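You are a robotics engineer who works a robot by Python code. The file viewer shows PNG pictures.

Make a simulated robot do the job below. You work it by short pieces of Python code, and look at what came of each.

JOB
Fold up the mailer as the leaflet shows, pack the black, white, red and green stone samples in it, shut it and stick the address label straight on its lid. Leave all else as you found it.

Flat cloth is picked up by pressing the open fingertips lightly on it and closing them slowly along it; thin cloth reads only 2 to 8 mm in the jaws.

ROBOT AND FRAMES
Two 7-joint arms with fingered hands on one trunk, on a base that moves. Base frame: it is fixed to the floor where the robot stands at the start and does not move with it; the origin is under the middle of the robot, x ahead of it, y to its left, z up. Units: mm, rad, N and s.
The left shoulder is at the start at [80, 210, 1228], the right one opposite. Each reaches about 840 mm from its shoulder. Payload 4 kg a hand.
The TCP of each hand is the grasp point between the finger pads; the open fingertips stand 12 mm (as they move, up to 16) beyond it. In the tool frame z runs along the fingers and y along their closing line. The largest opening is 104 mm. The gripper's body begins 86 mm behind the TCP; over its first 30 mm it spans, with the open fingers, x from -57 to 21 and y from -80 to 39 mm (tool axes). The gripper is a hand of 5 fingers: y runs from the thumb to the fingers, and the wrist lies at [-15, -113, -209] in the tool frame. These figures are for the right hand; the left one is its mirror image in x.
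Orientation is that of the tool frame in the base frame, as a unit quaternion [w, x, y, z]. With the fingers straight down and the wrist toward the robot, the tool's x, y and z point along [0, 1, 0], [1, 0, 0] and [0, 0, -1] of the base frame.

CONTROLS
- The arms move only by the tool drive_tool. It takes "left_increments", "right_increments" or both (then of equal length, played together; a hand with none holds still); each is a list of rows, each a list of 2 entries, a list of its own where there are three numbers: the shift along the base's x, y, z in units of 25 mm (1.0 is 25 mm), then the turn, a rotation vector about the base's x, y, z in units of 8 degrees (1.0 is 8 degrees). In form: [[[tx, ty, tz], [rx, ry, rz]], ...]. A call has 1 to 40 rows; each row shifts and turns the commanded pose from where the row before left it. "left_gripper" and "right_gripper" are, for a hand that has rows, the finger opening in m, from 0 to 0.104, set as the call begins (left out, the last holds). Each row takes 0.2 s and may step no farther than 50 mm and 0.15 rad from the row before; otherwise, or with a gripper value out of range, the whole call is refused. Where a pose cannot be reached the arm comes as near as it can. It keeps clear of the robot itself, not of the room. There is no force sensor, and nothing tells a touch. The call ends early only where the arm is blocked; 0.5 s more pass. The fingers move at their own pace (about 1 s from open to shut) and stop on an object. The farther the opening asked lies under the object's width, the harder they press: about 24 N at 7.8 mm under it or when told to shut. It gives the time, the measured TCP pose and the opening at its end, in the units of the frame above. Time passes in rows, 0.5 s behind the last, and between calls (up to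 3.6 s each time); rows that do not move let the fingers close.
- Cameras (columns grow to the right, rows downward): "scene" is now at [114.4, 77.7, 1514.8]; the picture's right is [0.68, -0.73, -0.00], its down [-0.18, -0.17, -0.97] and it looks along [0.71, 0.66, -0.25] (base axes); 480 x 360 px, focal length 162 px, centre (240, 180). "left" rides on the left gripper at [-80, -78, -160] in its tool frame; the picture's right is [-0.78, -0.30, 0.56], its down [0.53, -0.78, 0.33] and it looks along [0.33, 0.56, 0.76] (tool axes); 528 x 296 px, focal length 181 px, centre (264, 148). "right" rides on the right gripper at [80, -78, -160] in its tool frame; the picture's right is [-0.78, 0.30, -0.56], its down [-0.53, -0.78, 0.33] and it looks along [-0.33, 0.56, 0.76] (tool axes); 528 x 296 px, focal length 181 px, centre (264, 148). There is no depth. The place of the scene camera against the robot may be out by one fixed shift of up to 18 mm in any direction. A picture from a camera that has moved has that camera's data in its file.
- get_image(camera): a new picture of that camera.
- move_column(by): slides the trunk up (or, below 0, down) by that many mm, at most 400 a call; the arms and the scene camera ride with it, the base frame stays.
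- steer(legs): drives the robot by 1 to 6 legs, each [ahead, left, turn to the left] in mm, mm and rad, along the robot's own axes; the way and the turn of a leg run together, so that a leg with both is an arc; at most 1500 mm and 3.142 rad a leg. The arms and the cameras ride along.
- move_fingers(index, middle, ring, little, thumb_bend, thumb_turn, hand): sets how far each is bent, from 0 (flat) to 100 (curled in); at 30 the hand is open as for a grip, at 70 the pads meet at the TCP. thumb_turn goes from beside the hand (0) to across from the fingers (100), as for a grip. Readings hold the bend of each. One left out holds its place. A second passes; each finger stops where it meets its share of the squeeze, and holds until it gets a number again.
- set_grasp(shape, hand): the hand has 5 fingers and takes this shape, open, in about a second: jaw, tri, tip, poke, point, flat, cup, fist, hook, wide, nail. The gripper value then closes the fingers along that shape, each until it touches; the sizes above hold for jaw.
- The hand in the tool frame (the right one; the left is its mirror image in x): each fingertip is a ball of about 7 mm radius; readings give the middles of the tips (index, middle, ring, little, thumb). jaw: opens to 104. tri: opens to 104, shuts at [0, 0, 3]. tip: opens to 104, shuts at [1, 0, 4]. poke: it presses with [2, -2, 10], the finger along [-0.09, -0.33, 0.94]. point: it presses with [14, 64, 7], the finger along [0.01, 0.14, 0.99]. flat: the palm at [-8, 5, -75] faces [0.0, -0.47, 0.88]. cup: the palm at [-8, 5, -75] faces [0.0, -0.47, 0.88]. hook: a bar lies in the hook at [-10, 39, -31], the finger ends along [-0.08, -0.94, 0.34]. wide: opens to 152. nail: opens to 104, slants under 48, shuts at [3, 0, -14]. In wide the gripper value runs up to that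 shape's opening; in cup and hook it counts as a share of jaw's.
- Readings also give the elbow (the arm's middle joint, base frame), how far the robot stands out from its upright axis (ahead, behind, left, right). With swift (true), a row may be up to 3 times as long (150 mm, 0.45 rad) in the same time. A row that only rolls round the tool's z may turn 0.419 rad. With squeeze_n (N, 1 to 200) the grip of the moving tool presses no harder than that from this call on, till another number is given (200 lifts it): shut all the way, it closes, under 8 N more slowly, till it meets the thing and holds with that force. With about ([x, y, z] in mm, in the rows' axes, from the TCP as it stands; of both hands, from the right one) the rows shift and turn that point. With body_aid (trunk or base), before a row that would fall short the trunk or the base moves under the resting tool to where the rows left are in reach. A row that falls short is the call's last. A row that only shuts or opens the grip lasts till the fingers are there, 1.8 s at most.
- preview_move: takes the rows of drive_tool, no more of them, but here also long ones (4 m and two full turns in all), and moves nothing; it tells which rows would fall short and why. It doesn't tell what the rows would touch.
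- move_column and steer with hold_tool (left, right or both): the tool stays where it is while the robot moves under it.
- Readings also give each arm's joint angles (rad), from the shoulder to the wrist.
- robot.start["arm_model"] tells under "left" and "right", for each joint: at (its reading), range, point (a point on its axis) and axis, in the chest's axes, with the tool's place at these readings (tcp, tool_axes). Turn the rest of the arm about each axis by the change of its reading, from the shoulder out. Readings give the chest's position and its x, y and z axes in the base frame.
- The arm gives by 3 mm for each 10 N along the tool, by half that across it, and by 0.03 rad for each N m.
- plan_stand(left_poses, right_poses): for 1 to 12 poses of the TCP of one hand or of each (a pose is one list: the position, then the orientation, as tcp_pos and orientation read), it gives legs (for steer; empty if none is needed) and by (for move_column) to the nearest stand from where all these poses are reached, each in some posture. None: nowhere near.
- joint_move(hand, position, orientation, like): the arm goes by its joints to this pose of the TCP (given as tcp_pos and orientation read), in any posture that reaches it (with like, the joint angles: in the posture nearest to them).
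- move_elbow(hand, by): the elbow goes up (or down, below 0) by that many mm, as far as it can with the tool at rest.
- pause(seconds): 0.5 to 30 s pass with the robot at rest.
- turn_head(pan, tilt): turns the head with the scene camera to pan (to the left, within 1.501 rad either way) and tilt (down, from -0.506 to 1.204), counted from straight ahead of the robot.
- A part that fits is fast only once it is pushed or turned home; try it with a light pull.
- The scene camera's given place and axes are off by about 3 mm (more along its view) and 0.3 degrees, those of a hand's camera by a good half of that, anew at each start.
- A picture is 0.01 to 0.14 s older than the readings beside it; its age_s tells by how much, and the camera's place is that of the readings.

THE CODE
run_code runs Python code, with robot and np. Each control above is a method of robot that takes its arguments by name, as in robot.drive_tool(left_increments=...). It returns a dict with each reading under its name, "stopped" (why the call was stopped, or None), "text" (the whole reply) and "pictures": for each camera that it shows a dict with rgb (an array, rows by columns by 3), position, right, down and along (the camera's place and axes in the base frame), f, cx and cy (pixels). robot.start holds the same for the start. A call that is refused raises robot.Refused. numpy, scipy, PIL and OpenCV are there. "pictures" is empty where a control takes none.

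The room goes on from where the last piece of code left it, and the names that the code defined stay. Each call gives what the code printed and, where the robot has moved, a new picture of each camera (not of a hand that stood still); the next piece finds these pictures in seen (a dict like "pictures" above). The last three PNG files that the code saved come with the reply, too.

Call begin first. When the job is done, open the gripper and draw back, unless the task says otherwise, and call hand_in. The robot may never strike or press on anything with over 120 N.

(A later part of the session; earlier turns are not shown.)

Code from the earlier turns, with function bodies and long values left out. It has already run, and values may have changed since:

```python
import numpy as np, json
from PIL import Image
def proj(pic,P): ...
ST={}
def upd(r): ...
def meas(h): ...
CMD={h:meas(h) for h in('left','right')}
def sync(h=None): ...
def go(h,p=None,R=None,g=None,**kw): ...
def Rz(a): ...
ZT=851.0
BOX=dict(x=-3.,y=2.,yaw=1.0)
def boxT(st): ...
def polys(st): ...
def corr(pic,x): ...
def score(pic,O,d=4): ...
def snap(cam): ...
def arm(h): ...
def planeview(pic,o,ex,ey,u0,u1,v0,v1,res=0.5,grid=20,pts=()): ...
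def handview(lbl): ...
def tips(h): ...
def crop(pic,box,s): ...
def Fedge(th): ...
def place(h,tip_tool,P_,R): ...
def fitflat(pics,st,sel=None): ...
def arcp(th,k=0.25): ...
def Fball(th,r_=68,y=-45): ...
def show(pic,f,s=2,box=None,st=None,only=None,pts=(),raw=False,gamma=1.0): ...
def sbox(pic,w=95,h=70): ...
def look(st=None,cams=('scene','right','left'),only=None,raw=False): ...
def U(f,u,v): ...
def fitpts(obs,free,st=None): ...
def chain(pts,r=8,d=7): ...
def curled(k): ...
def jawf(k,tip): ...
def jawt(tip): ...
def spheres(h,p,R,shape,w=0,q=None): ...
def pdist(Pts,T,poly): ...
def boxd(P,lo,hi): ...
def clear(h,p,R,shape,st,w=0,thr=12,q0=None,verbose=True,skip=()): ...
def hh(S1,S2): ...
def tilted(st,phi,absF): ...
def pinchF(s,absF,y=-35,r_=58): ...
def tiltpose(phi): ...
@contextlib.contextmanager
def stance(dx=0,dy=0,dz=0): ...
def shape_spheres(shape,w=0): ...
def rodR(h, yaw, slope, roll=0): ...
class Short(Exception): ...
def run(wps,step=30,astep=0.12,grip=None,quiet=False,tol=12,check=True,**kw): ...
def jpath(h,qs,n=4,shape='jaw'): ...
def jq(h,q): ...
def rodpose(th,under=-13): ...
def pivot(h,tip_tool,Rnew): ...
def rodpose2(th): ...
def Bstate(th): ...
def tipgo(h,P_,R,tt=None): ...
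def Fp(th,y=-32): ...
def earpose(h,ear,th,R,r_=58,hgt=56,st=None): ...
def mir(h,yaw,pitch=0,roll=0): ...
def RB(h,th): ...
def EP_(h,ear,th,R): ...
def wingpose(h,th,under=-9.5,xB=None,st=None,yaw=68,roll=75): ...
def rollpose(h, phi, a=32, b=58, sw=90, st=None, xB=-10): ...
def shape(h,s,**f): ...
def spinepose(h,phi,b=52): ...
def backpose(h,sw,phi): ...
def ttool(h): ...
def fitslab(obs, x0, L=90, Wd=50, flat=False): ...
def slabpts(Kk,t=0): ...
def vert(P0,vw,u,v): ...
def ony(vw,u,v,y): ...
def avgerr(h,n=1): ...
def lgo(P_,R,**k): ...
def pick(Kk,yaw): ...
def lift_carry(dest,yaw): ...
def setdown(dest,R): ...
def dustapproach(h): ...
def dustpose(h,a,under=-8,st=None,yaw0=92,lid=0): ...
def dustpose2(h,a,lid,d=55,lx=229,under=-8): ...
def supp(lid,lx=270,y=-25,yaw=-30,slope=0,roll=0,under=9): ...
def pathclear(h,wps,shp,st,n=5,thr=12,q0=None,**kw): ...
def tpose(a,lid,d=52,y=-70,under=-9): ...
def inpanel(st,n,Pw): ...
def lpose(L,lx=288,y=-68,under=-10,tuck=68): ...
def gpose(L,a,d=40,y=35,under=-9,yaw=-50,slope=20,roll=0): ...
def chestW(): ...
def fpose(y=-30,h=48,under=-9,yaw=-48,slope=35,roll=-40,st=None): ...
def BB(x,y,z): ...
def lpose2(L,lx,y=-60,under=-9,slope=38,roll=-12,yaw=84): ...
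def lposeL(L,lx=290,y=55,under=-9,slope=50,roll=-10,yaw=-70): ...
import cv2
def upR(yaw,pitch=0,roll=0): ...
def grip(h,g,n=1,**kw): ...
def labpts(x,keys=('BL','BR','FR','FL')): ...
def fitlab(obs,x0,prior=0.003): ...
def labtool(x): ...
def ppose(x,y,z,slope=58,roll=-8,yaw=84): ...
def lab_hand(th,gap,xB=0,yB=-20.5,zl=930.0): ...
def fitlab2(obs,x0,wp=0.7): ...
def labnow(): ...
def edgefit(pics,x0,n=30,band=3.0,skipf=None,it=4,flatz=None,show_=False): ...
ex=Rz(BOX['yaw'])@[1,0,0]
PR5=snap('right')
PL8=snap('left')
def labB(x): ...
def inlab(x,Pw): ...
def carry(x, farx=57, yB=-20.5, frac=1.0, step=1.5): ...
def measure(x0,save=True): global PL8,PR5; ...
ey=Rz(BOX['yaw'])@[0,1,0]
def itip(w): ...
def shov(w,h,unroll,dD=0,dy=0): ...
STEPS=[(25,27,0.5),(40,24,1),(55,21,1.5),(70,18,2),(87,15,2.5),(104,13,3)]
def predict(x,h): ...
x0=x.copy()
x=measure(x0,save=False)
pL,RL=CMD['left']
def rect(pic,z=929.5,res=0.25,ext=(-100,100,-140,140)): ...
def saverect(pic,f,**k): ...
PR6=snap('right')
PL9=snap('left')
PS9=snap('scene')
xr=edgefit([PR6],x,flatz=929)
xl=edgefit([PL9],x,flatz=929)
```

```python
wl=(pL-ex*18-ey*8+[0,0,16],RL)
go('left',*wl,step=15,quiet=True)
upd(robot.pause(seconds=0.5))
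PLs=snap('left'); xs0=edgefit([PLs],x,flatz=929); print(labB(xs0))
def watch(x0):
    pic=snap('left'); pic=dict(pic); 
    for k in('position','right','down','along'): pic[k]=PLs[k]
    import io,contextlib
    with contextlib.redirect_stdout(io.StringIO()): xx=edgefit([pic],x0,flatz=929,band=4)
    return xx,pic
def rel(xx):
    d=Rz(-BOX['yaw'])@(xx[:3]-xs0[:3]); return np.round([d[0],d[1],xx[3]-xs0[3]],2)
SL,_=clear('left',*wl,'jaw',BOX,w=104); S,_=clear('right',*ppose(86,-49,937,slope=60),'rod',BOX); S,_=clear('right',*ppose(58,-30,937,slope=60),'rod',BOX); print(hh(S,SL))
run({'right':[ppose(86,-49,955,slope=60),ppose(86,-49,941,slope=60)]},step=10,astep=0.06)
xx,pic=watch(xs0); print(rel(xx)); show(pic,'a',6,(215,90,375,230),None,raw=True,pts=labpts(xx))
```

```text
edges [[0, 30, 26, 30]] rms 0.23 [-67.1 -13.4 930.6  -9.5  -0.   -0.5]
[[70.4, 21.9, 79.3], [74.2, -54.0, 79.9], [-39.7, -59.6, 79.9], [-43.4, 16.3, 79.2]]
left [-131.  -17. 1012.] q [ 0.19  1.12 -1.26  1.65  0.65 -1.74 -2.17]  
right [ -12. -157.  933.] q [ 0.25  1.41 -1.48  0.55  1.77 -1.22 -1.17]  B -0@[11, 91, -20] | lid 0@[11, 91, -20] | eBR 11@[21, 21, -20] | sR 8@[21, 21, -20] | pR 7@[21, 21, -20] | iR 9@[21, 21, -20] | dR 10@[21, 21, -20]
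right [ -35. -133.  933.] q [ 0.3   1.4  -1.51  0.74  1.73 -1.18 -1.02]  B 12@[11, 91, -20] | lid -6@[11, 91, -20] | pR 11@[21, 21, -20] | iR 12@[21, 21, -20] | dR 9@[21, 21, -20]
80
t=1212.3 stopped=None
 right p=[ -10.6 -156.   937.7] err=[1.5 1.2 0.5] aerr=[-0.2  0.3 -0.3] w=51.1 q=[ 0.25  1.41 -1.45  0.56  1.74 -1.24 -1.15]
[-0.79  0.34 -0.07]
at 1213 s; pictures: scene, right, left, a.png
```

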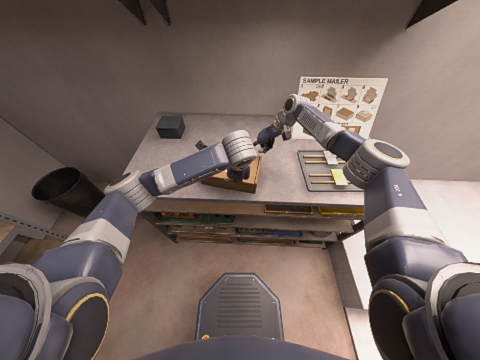

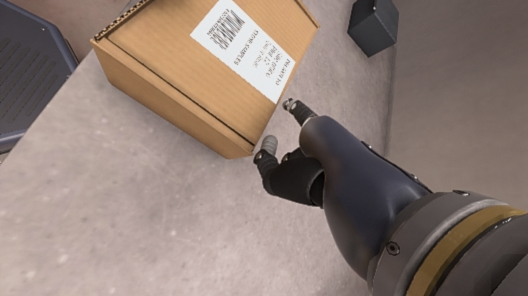

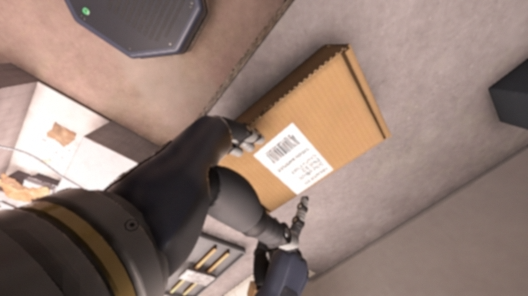

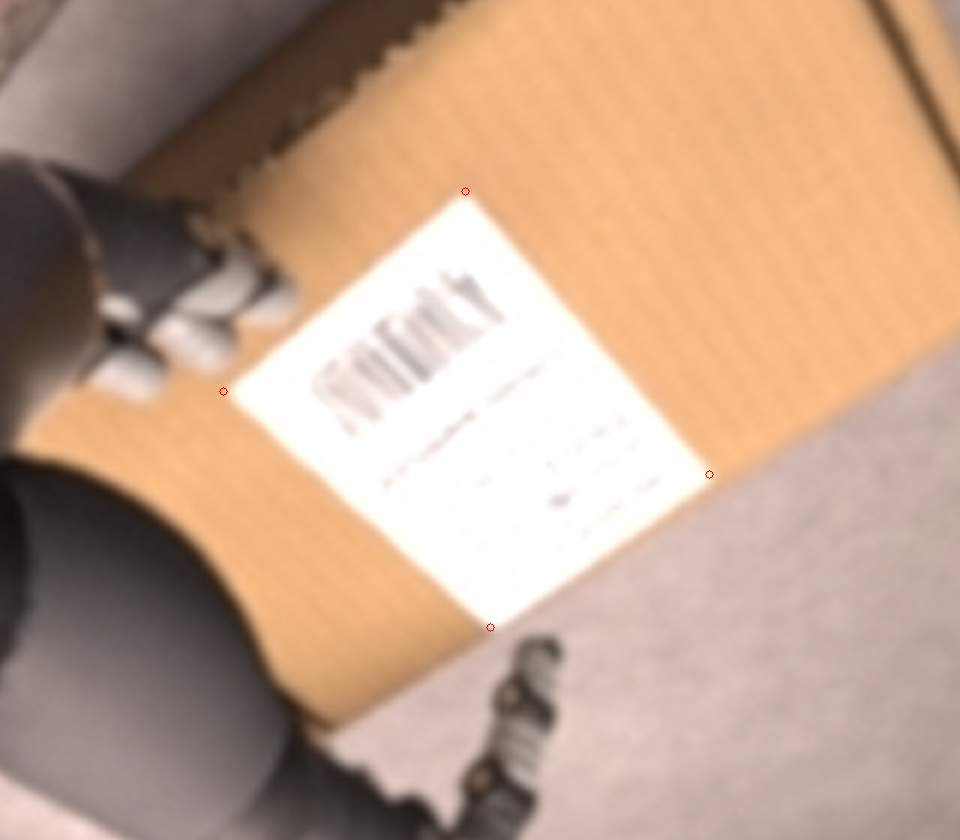

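```python
def skim(z,xa=85,xb=68,y=-49,step=3):
    run({'right':[ppose(xa,y,z+3,slope=60),ppose(xa,y,z,slope=60)]},step=6,quiet=True,check=False)
    run({'right':[ppose(xb,y,z,slope=60)]},step=step,quiet=True,check=False)
for z in (940,939.4,938.8,938.3,937.8,937.3):
    skim(z)
    xx,pic=watch(xx); r_=rel(xx); print(z,r_,np.round(inpanel(BOX,'base',tips('right')[0]),1),ttool('right')[0])
    if r_[0]<-2.2: break
    run({'right':[ppose(68,-49,z+3,slope=60)]},step=6,quiet=True,check=False)
show(pic,'a',6,(215,90,375,230),None,raw=True,pts=labpts(xx))
PR7=snap('right'); show(PR7,'b',6,(170,0,350,160),None,raw=True)
```

```text
940 [-1.65  0.56 -0.06] [ 68.4 -48.8  88.1] [ 12.   95.6 -24.7]
939.4 [-5.45  1.19 -0.89] [ 69.7 -48.1  87.2] [ 12.   95.6 -24.7]
at 1227 s; pictures: scene, right, a.png, b.png
```

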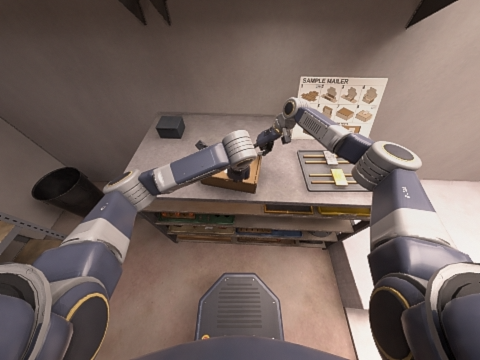

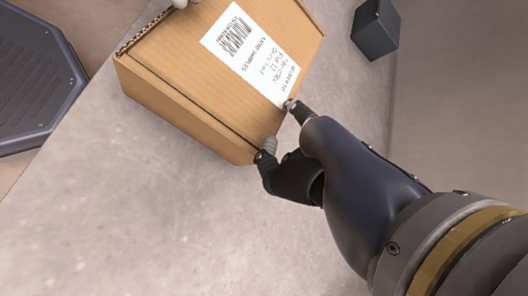

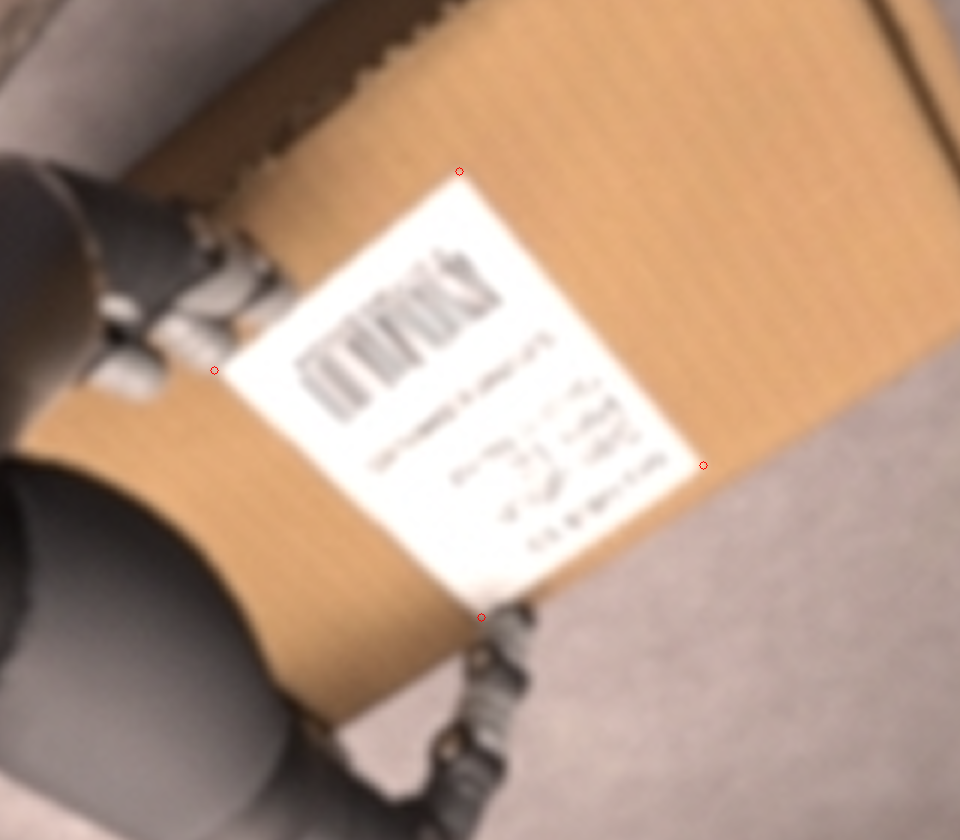

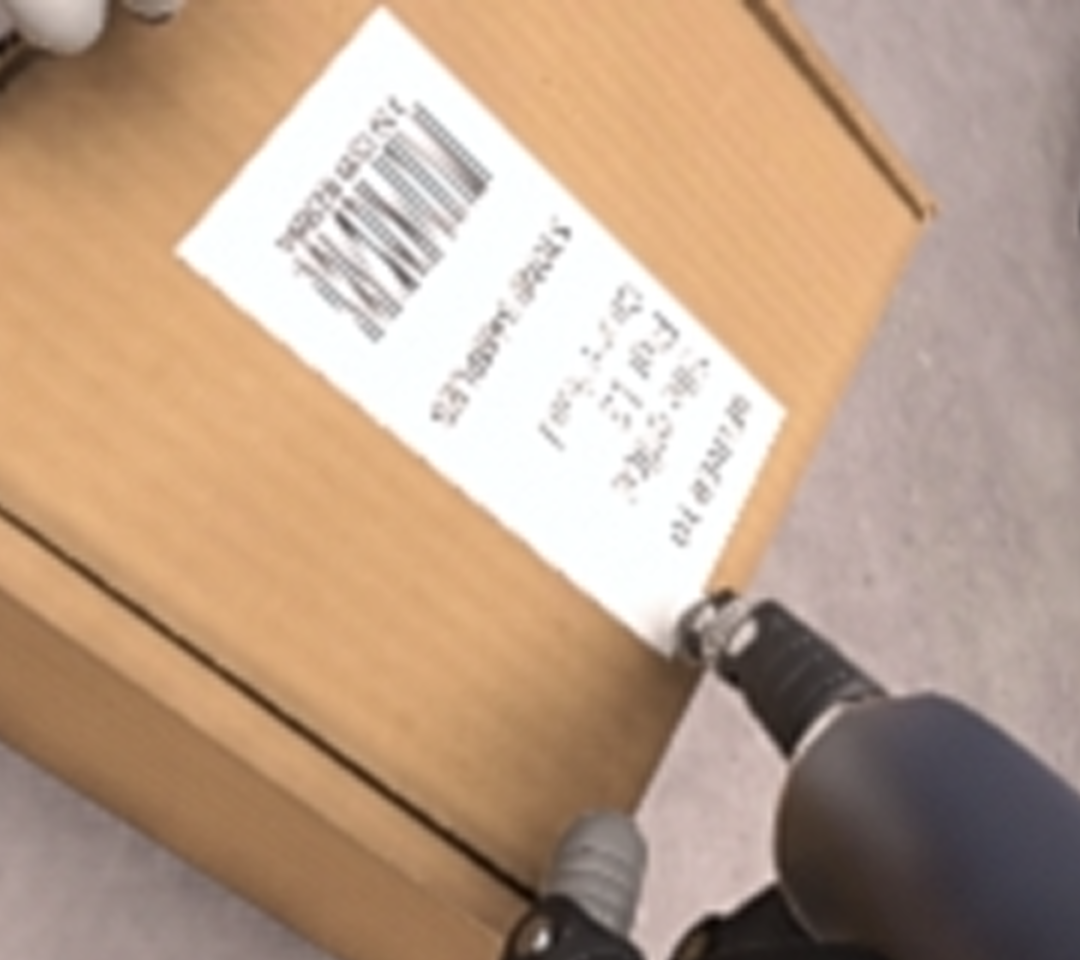

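```python
for xb,z in ((64,939.3),(60.5,939.2)):
    run({'right':[ppose(xb,-49,z,slope=60)]},step=2,quiet=True,check=False)
    xx,pic=watch(xx); print(xb,rel(xx),np.round(inpanel(BOX,'base',tips('right')[0]),1))
PR7=snap('right'); xr=edgefit([PR7],xx,flatz=929.5); print(labB(xr)); saverect(PR7,'a'); saverect(pic,'b')
```

```text
64 [-7.88  1.59 -1.26] [ 65.1 -46.8  86.7]
60.5 [-7.23  1.17 -1.27] [ 61.1 -47.6  86.7]
edges [[21, 29, 30, 30]] rms 0.17 [-76.1 -11.6 930.  -10.6  -1.7   0.5]
[[62.0, 20.7, 81.0], [64.3, -55.3, 80.3], [-49.6, -58.7, 77.0], [-51.9, 17.3, 77.7]]
at 1235 s; pictures: scene, right, a.png, b.png
```

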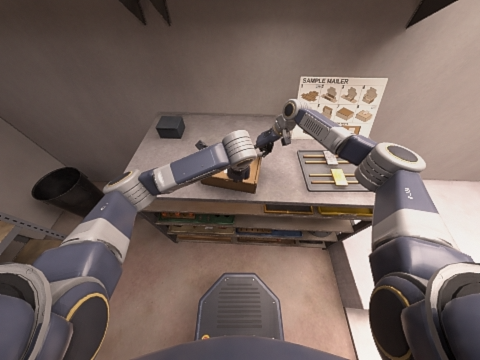

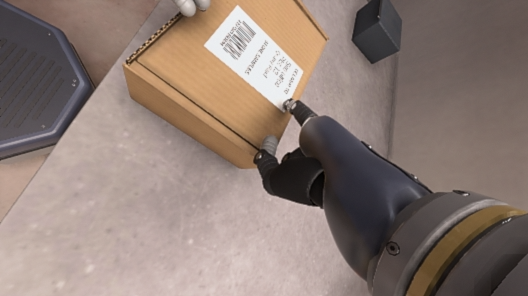

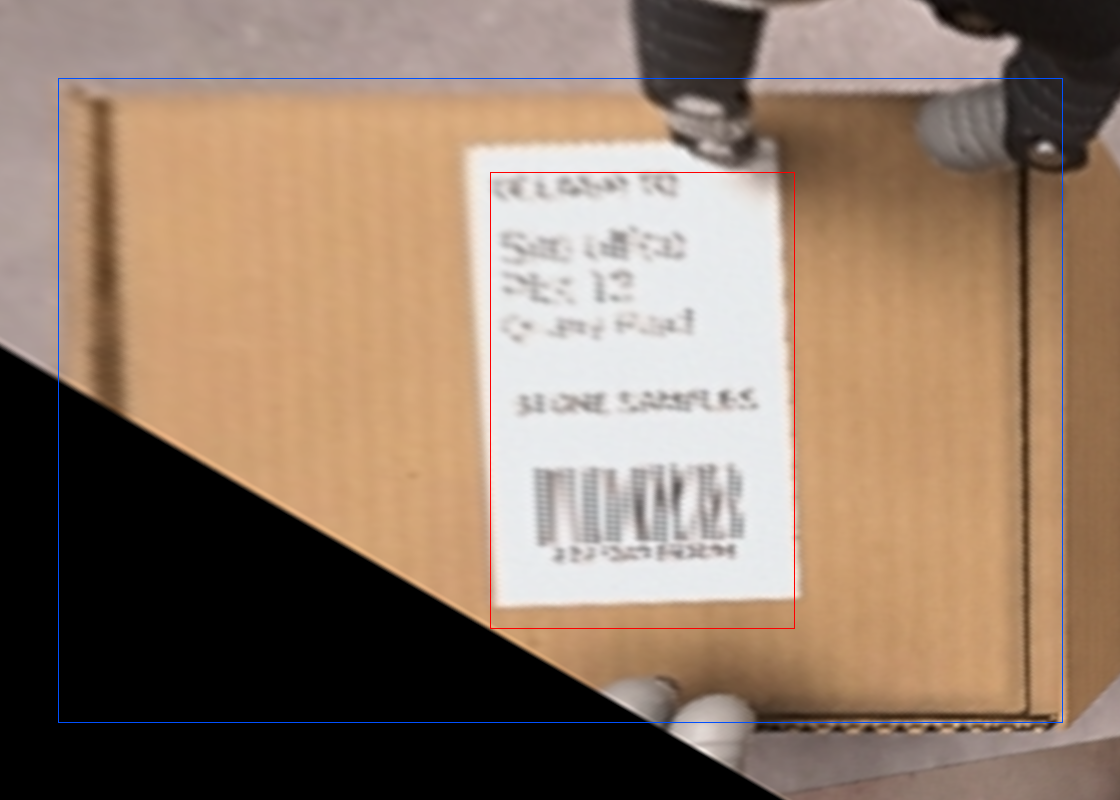

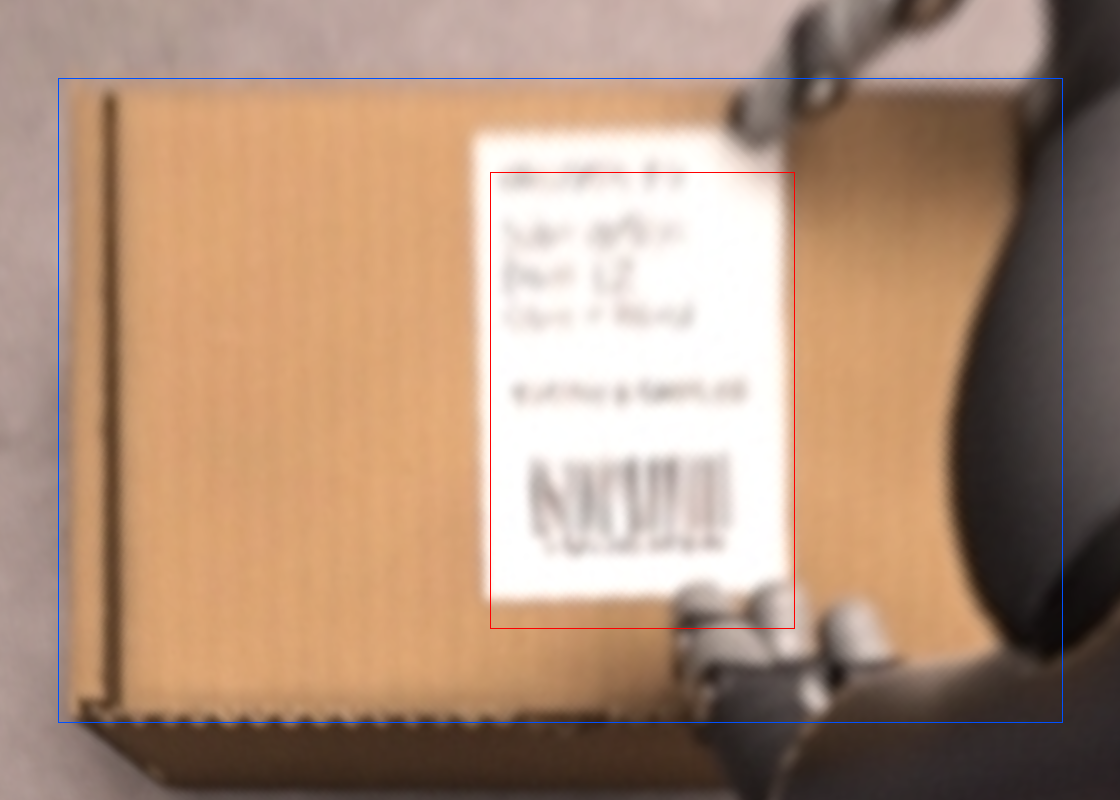

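```python
run({'right':[ppose(60.5,-49,942.5,slope=60),ppose(73,-50,942,slope=60),ppose(73,-50,938.9,slope=60)]},step=5,quiet=True,check=False)
for xb,yb,z in ((66,-50.5,938.7),(62.5,-51.2,938.5)):
    run({'right':[ppose(xb,yb,z,slope=60)]},step=2,quiet=True,check=False)
    xx,pic=watch(xx); print(xb,rel(xx),np.round(inpanel(BOX,'base',tips('right')[0]),1))
PR7=snap('right'); xr=edgefit([PR7],xx,flatz=929.5); print(labB(xr)); saverect(PR7,'a'); saverect(pic,'b')
```

```text
66 [-7.75  1.19 -1.36] [ 68.1 -49.1  86. ]
62.5 [-9.63  1.48 -1.85] [ 64.6 -50.3  86.2]
edges [[24, 30, 27, 29]] rms 0.14 [-77.2 -12.8 929.6 -11.   -1.2   0.3]
[[61.4, 18.9, 80.0], [63.2, -57.0, 79.6], [-50.7, -59.7, 77.2], [-52.5, 16.3, 77.6]]
at 1245 s; pictures: scene, right, a.png, b.png
```

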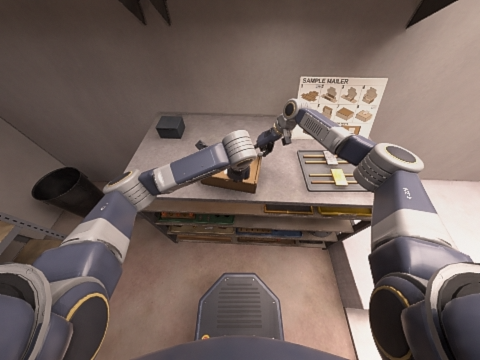

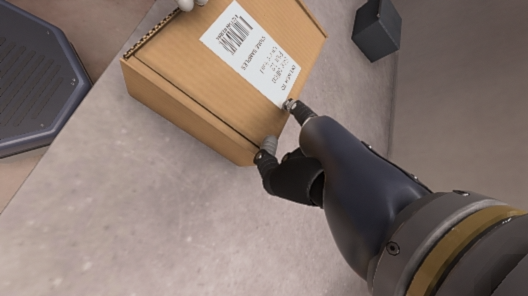

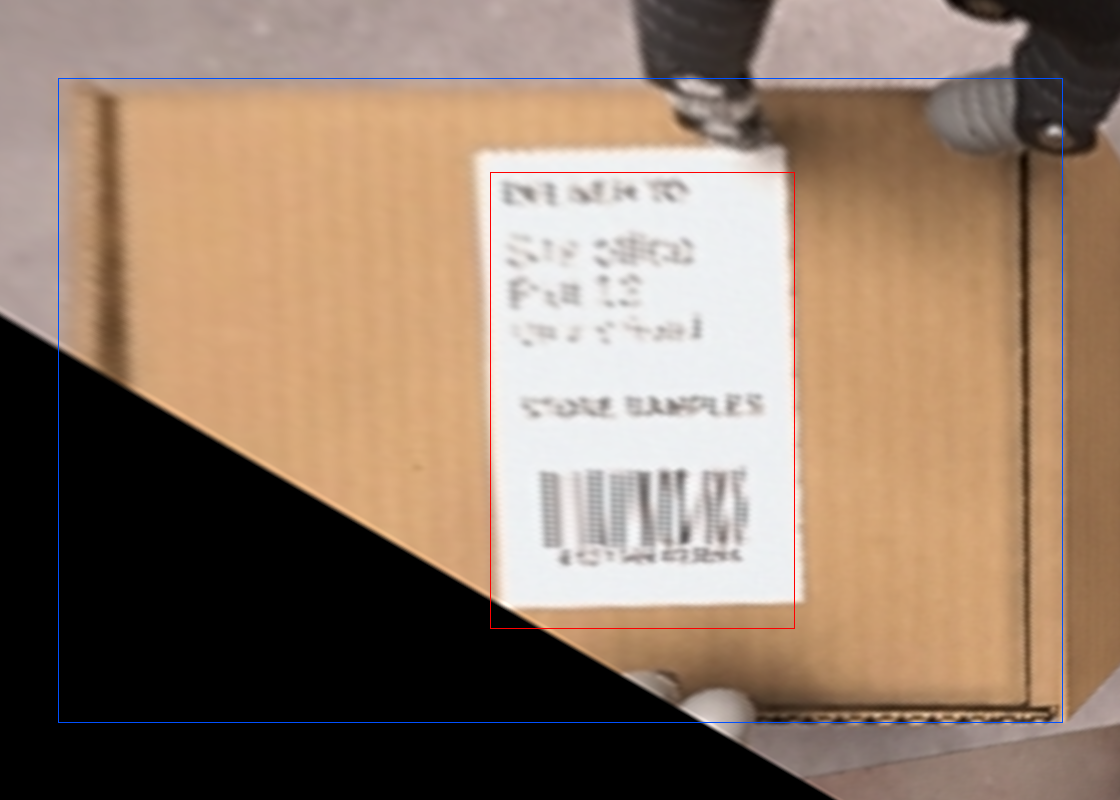

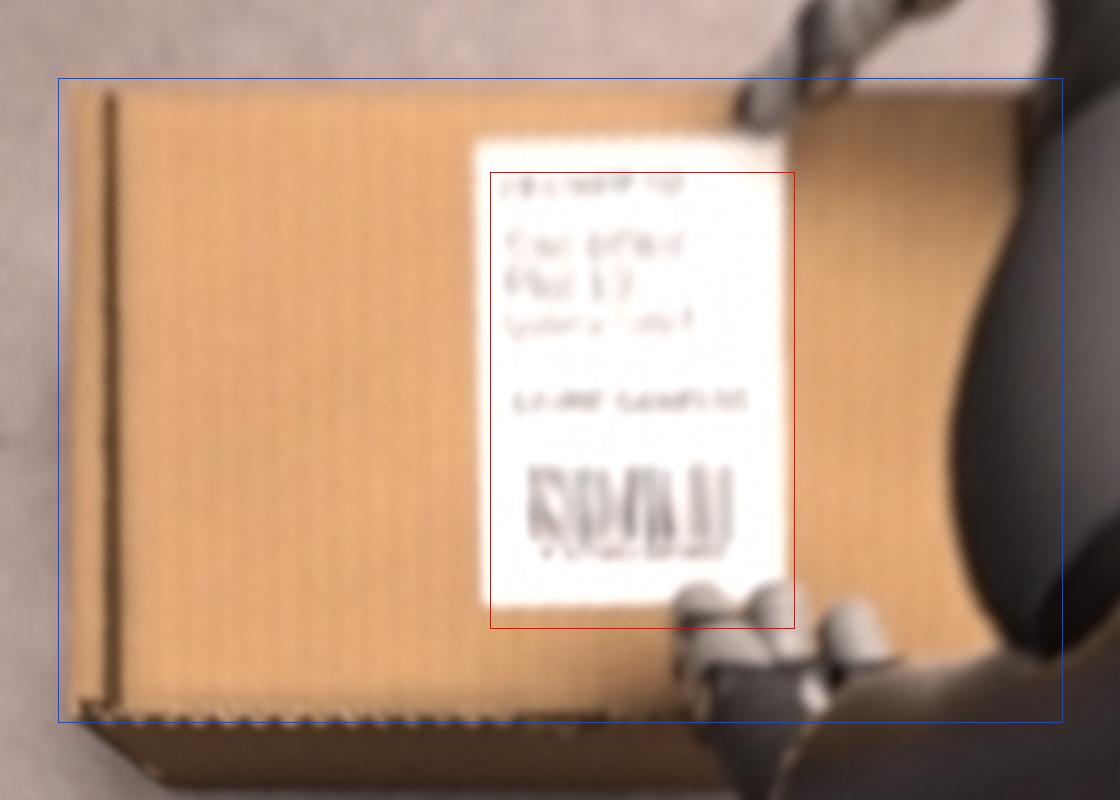

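```python
for xb,yb,z in ((59.5,-51.5,938.3),(57,-51.6,938.15)):
    run({'right':[ppose(xb,yb,z,slope=60)]},step=1.5,quiet=True,check=False)
    xx,pic=watch(xx); r_=rel(xx); print(xb,r_,np.round(inpanel(BOX,'base',tips('right')[0]),1))
    if r_[2]<-2.8: break
PR7=snap('right'); xr=edgefit([PR7],xx,flatz=929.5); print(labB(xr)); saverect(PR7,'a'); saverect(pic,'b')
```

```text
59.5 [-11.91   0.62  -1.76] [ 62.6 -49.2  86.8]
57 [-10.66   0.33  -1.71] [ 58.6 -47.7  87.8]
edges [[20, 29, 30, 30]] rms 0.15 [-78.2 -12.5 930.4 -11.1  -1.3   0.6]
[[60.5, 18.8, 81.1], [62.1, -57.2, 80.3], [-51.9, -59.5, 77.7], [-53.4, 16.5, 78.5]]
at 1253 s; pictures: scene, right, a.png, b.png
```

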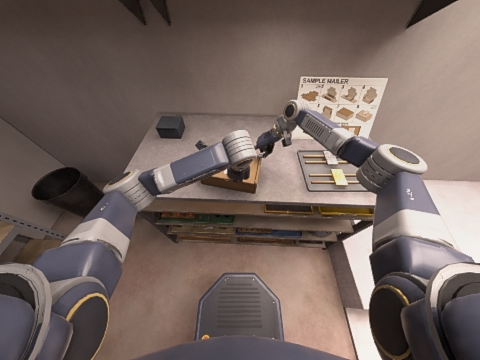

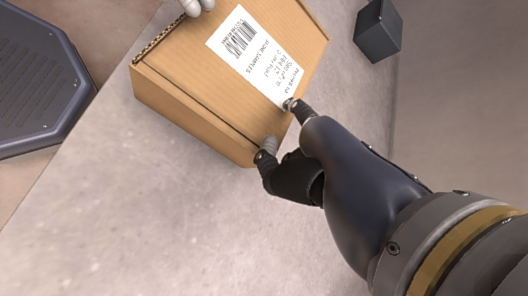

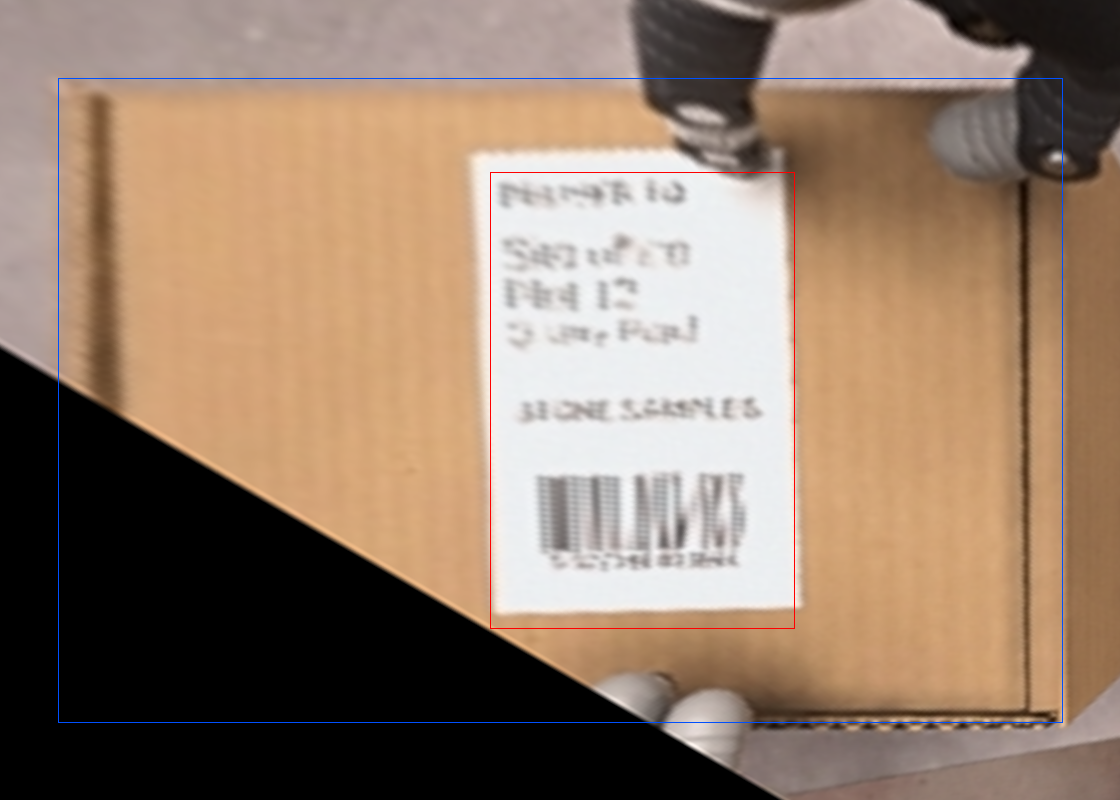

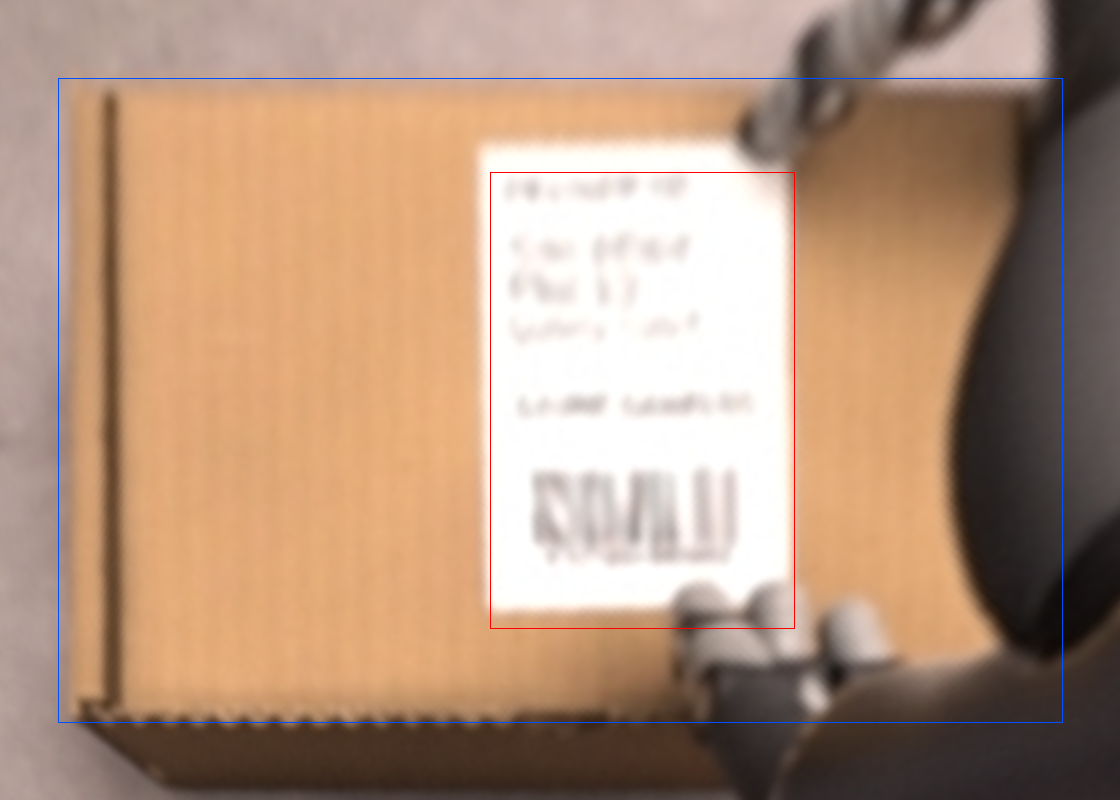

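```python
run({'right':[ppose(57,-51.6,942,slope=60),ppose(70,-53,942,slope=60),ppose(70,-53,938.3,slope=60)]},step=5,quiet=True,check=False)
run({'right':[ppose(58.5,-54,937.9,slope=60)]},step=3,quiet=True,check=False)
run({'right':[ppose(58.5,-54,944,slope=60)]},step=3,quiet=True,check=False)
xx,pic=watch(xx); r_=rel(xx); print(r_)
go('right',*ppose(75,-55,985,slope=75,roll=-5),step=10,astep=0.06)
upd(robot.pause(seconds=0.5))
PR7=snap('right'); xr=edgefit([PR7],xx,flatz=929.5); print(labB(xr)); saverect(PR7,'a'); saverect(pic,'b')
```

```text
[-10.89   0.4   -1.71]
t=1263.9 stopped=None
 right p=[ -25.9 -158.1 1006.2] err=[2.2 0.2 0.1] aerr=[ 0.1  0.1 -0.1] w=52.3 q=[ 0.12  1.57 -1.53  0.49  1.67 -1.47 -0.97]
edges [[30, 30, 30, 30]] rms 0.19 [-77.  -12.4 930.5 -10.8  -0.3   0.3]
[[61.5, 19.5, 80.1], [63.5, -56.4, 79.7], [-50.5, -59.5, 79.0], [-52.5, 16.5, 79.4]]
at 1266 s; pictures: scene, right, a.png, b.png
```

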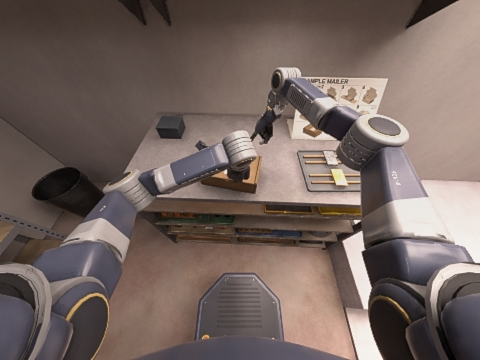

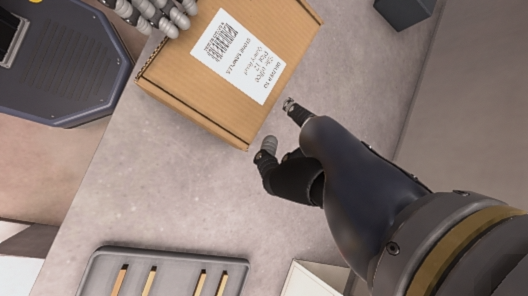

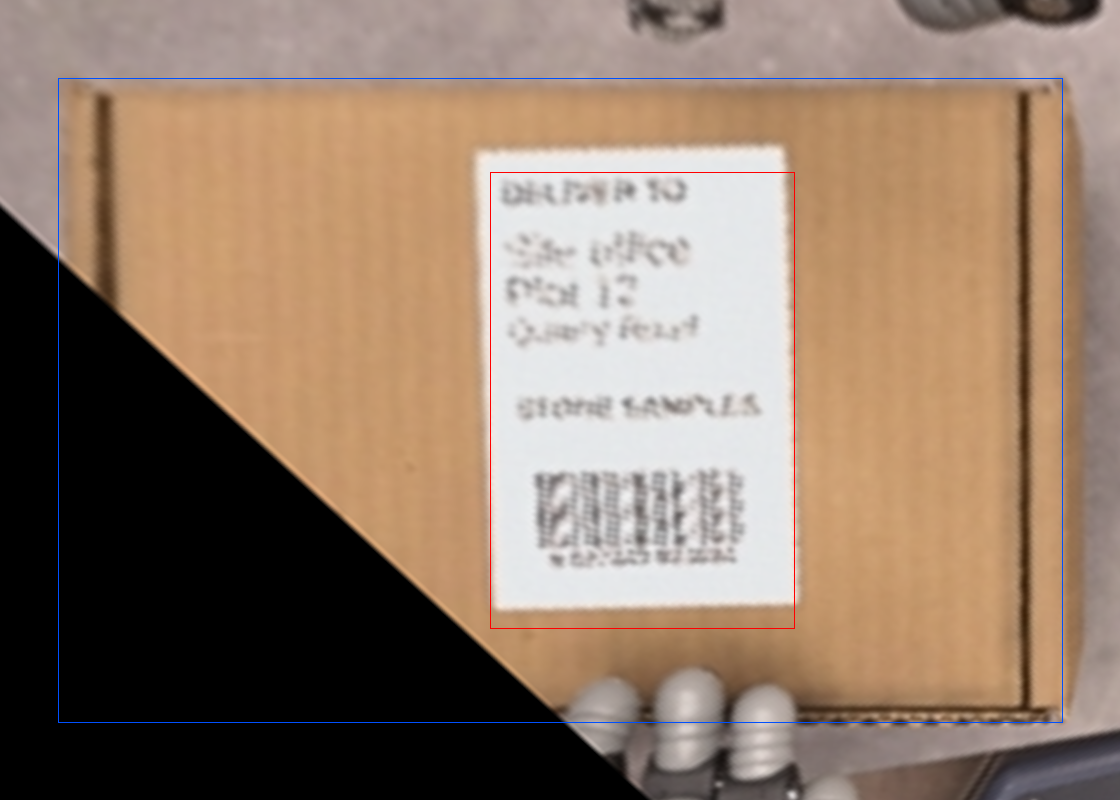

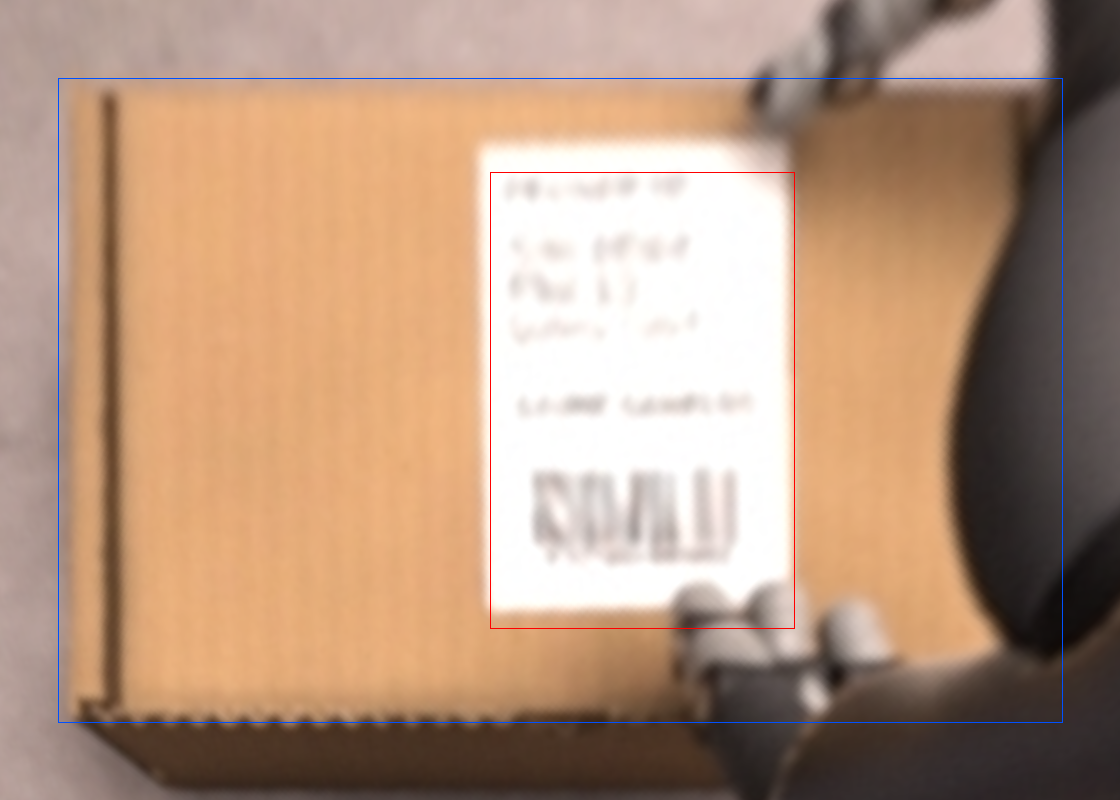

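```python
go('left',pL-ex*50+ey*150+[0,0,70],RL,step=15,quiet=True)
def lidz(xB): return 937.8+0.017*(xB-5)
pts=[(5,-19),(45,-19),(45,-45),(5,-45),(-37,-45),(-37,-19),(-37,7),(5,7),(45,7),(5,-19)]
clear('right',*ppose(45,7,934,slope=66),'rod',BOX,thr=15); clear('right',*ppose(-37,-45,931,slope=66),'rod',BOX,thr=15)
run({'right':[ppose(5,-19,950,slope=66)]},step=12,astep=0.06,quiet=True)
for xb,yb in pts:
    z=lidz(xb)
    run({'right':[ppose(xb,yb,z+6,slope=66)]},step=15,quiet=True)
    run({'right':[ppose(xb,yb,z-(4 if xb>30 else 5 if xb>0 else 6),slope=66)]},step=3,quiet=True,check=False)
    upd(robot.pause(seconds=0.7))
    print(xb,yb,np.round(inpanel(BOX,'base',tips('right')[0])+[0,0,ZT],1),ttool('right')[0],np.round(meas('right')[0]-CMD['right'][0],1))
    run({'right':[ppose(xb,yb,z+6,slope=66)]},step=6,quiet=True,check=False)
go('right',*ppose(75,-55,985,slope=75,roll=-5),step=12,astep=0.06)
upd(robot.pause(seconds=0.5))
PR8=snap('right'); xr=edgefit([PR8],xr,flatz=929.5); print(labB(xr)); saverect(PR8,'a')
```

```text
right [-40. -94. 940.] q [ 0.15  1.43 -1.51  0.67  1.66 -1.24 -0.91]  lid -9@[11, 91, -20]
right [-131. -127.  937.] q [ 0.49  1.4  -1.58  1.27  1.56 -1.21 -0.63]  lid -6@[11, 91, -20] | eFR 14@[21, 21, -20] | sR 11@[21, 21, -20] | pR 9@[21, 21, -20] | iR 10@[21, 21, -20] | dR 10@[21, 21, -20]
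5 -19 [  6.4  -8.8 935.3] [ 13.1 101.4 -30.7] [ 3.   2.5 -0.4]
45 -19 [ 47.6  -9.4 937.7] [ 11.6 101.  -30.4] [2.7 2.4 0.6]
45 -45 [ 47.3 -37.8 937.4] [ 11.9 100.  -30.2] [ 2.6  1.1 -0.2]
5 -45 [  5.6 -39.4 934.5] [ 12.1  96.5 -24.1] [1.6 4.9 2.1]
-37 -45 [-34.7 -39.8 932.5] [ 10.5  95.9 -25.4] [1.8 4.7 0.9]
-37 -19 [-36.  -11.2 933.4] [ 12.7  99.7 -29.3] [ 2.3  2.3 -0.8]
-37 7 [-34.5   9.7 932.9] [ 11.8  97.2 -25.6] [2.3 0.7 1.2]
5 7 [  7.2   9.3 933.7] [ 12.3  94.6 -23.5] [3.  3.2 0.9]
45 7 [ 46.1  15.3 935.4] [ 12.4 100.2 -29. ] [ 2.3  2.5 -1.4]
5 -19 [  7.9 -11.7 935.6] [ 12.  100.3 -29.4] [ 3.2  0.9 -0.3]
t=1338.3 stopped=None
 right p=[ -24.4 -158.3 1005.1] err=[ 3.7 -0.  -1. ] aerr=[-0.3 -0.2  0.1] w=50.8 q=[ 0.12  1.57 -1.52  0.48  1.65 -1.47 -0.97]
edges [[30, 30, 30, 27]] rms 0.19 [-78.1 -13.1 929.9 -10.7  -0.2   0.3]
[[60.5, 18.7, 79.2], [62.6, -57.3, 78.9], [-51.4, -60.4, 78.5], [-53.5, 15.5, 78.8]]
at 1340 s; pictures: scene, left, a.png
```

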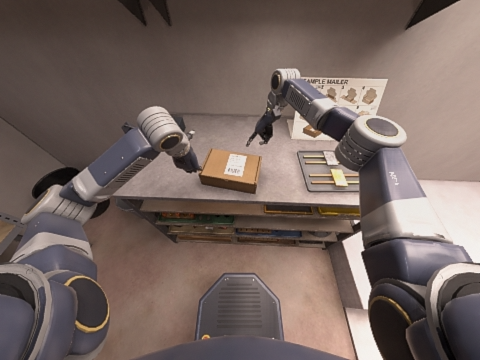

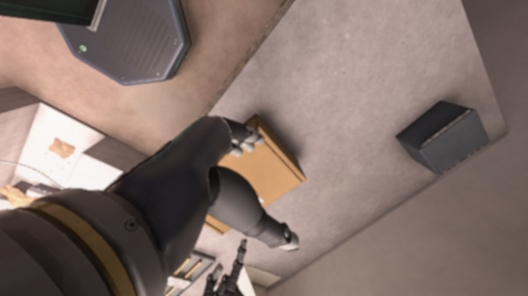

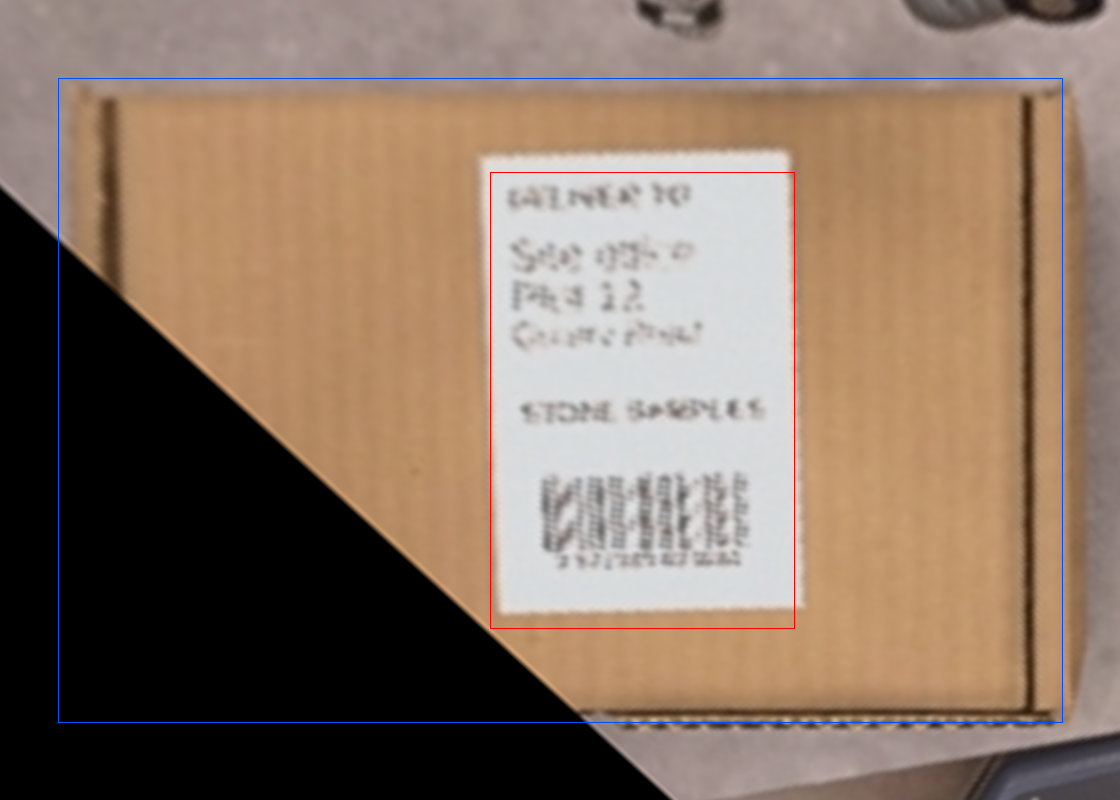

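```python
K=dict(slope=82,roll=0)
clear('right',*ppose(5,-20,930,**K),'rod',BOX,thr=15)
run({'right':[ppose(5,-20,955,**K),ppose(5,-20,943,**K)]},step=12,astep=0.06,quiet=True)
run({'right':[ppose(5,-20,930.5,**K)]},step=2.5,quiet=True,check=False)
upd(robot.pause(seconds=1.5))
print(np.round(inpanel(BOX,'base',tips('right')[0])+[0,0,ZT],1),ttool('right')[0],np.round(meas('right')[0]-CMD['right'][0],1))
run({'right':[ppose(5,-20,955,**K)]},step=6,quiet=True,check=False)
w=ppose(20,-175,960,slope=35,roll=-20)
pathclear('right',[ppose(10,-120,1000,slope=60),w],'rod',BOX,n=3,thr=30)
run({'right':[ppose(10,-120,1000,slope=60),w]},step=20,astep=0.08)
upd(robot.pause(seconds=3))
PR9=snap('right'); show(PR9,'a',4,(110,0,370,200),None,raw=True)
```

```text
right [ -96. -105.  962.] q [ 0.12  1.51 -1.62  0.8   1.58 -1.45 -0.56]  lid -7@[11, 91, -20]
[  6.5 -16.5 933.7] [ 11.7  96.9 -24.5] [1.9 1.8 2. ]
right [ -98. -140.  990.] q [ 0.33  1.56 -1.59  1.    1.66 -1.39 -0.63]  lid 28@[11, 91, -20]
right [-100. -175.  993.] q [ 0.51  1.52 -1.53  1.13  1.68 -1.33 -0.74]  
right [-102. -210.  996.] q [ 0.67  1.47 -1.47  1.19  1.73 -1.29 -0.91]  
right [ -95. -226.  971.] q [ 0.77  1.35 -1.44  1.2   1.75 -1.21 -1.11]  
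right [ -89. -242.  946.] q [ 0.85  1.22 -1.39  1.15  1.8  -1.17 -1.37]  
right [ -82. -258.  921.] q [ 0.88  1.11 -1.32  1.04  1.88 -1.19 -1.66]  
t=1355.7 stopped=None
 right p=[ -82.  -257.5  921. ] err=[ 0.4  0.4 -0.3] aerr=[-0.1  0.2 -0.2] w=50.9 q=[ 0.88  1.11 -1.33  1.04  1.88 -1.18 -1.66]
at 1360 s; pictures: scene, right, a.png
```

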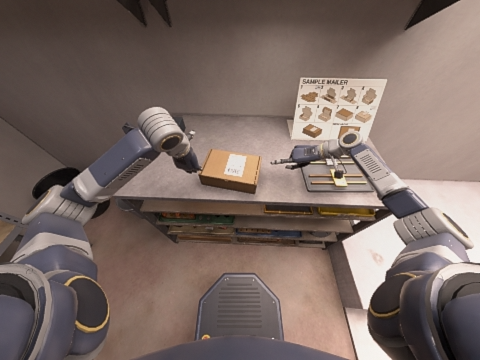

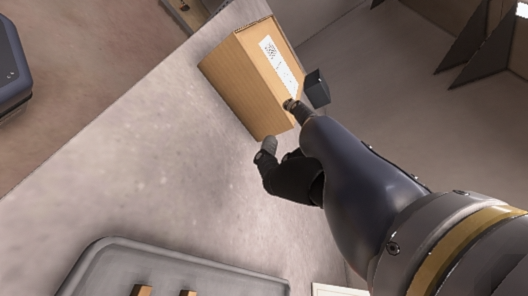

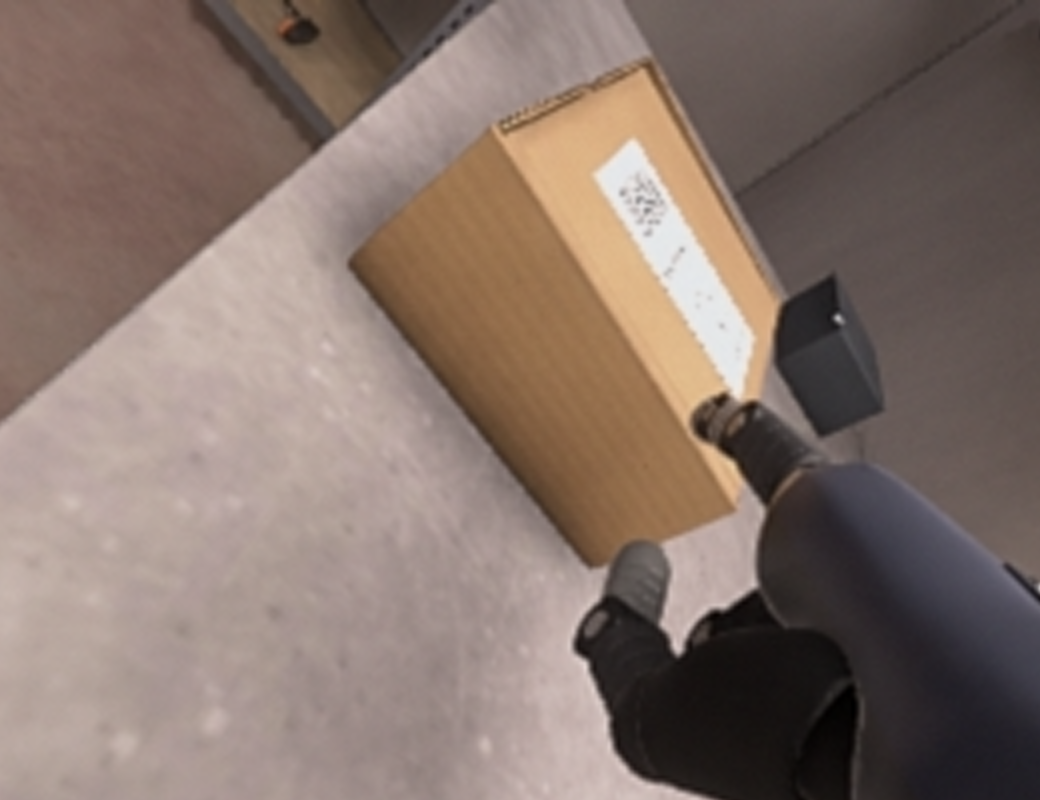

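```python
run({'right':[(CMD['right'][0]+[-30,-20,110],rodR('right',60,45,-10))],'left':[(CMD['left'][0]+[0,90,20],CMD['left'][1])]},step=20,astep=0.08)
r=upd(robot.steer(legs=[[-120,0,0]])); sync(); print(r['stopped'],chestW())
upd(robot.set_grasp(shape='jaw',hand='right'))
upd(robot.pause(seconds=15))
print(meas('left')[0],meas('right')[0],ST['left_grip_width'],ST['right_grip_width'])
PS=snap('scene'); show(PS,'a',4,(130,70,400,210),None,raw=True); show(PS,'b',10,(190,125,280,195),BOX,only=['lid','F','sR','sL'])
PRf=snap('right'); show(PRf,'c',2,None,None,raw=True)
```

```text
t=1364.2 stopped=None
 right p=[-110.1 -275.3 1030.5] err=[ 2.3  2.6 -0.8] aerr=[ 0.1 -0.  -0.4] w=50.9 q=[ 1.    1.39 -1.37  1.35  1.8  -1.19 -0.94]
 left p=[-130.   233.  1086.7] err=[-1.4 -1.4  0.6] aerr=[-0.1  0.1 -0.1] w=96.0 q=[ 0.98  1.25 -1.18  1.89  1.02 -1.67 -2.68]
None [-788.989  -29.686 1244.5  ]
[-251.735  232.661 1087.8  ] [-231.881 -275.793 1030.6  ] 96.0 98.8
at 1386 s; pictures: scene, right, left, a.png, b.png, c.png
```

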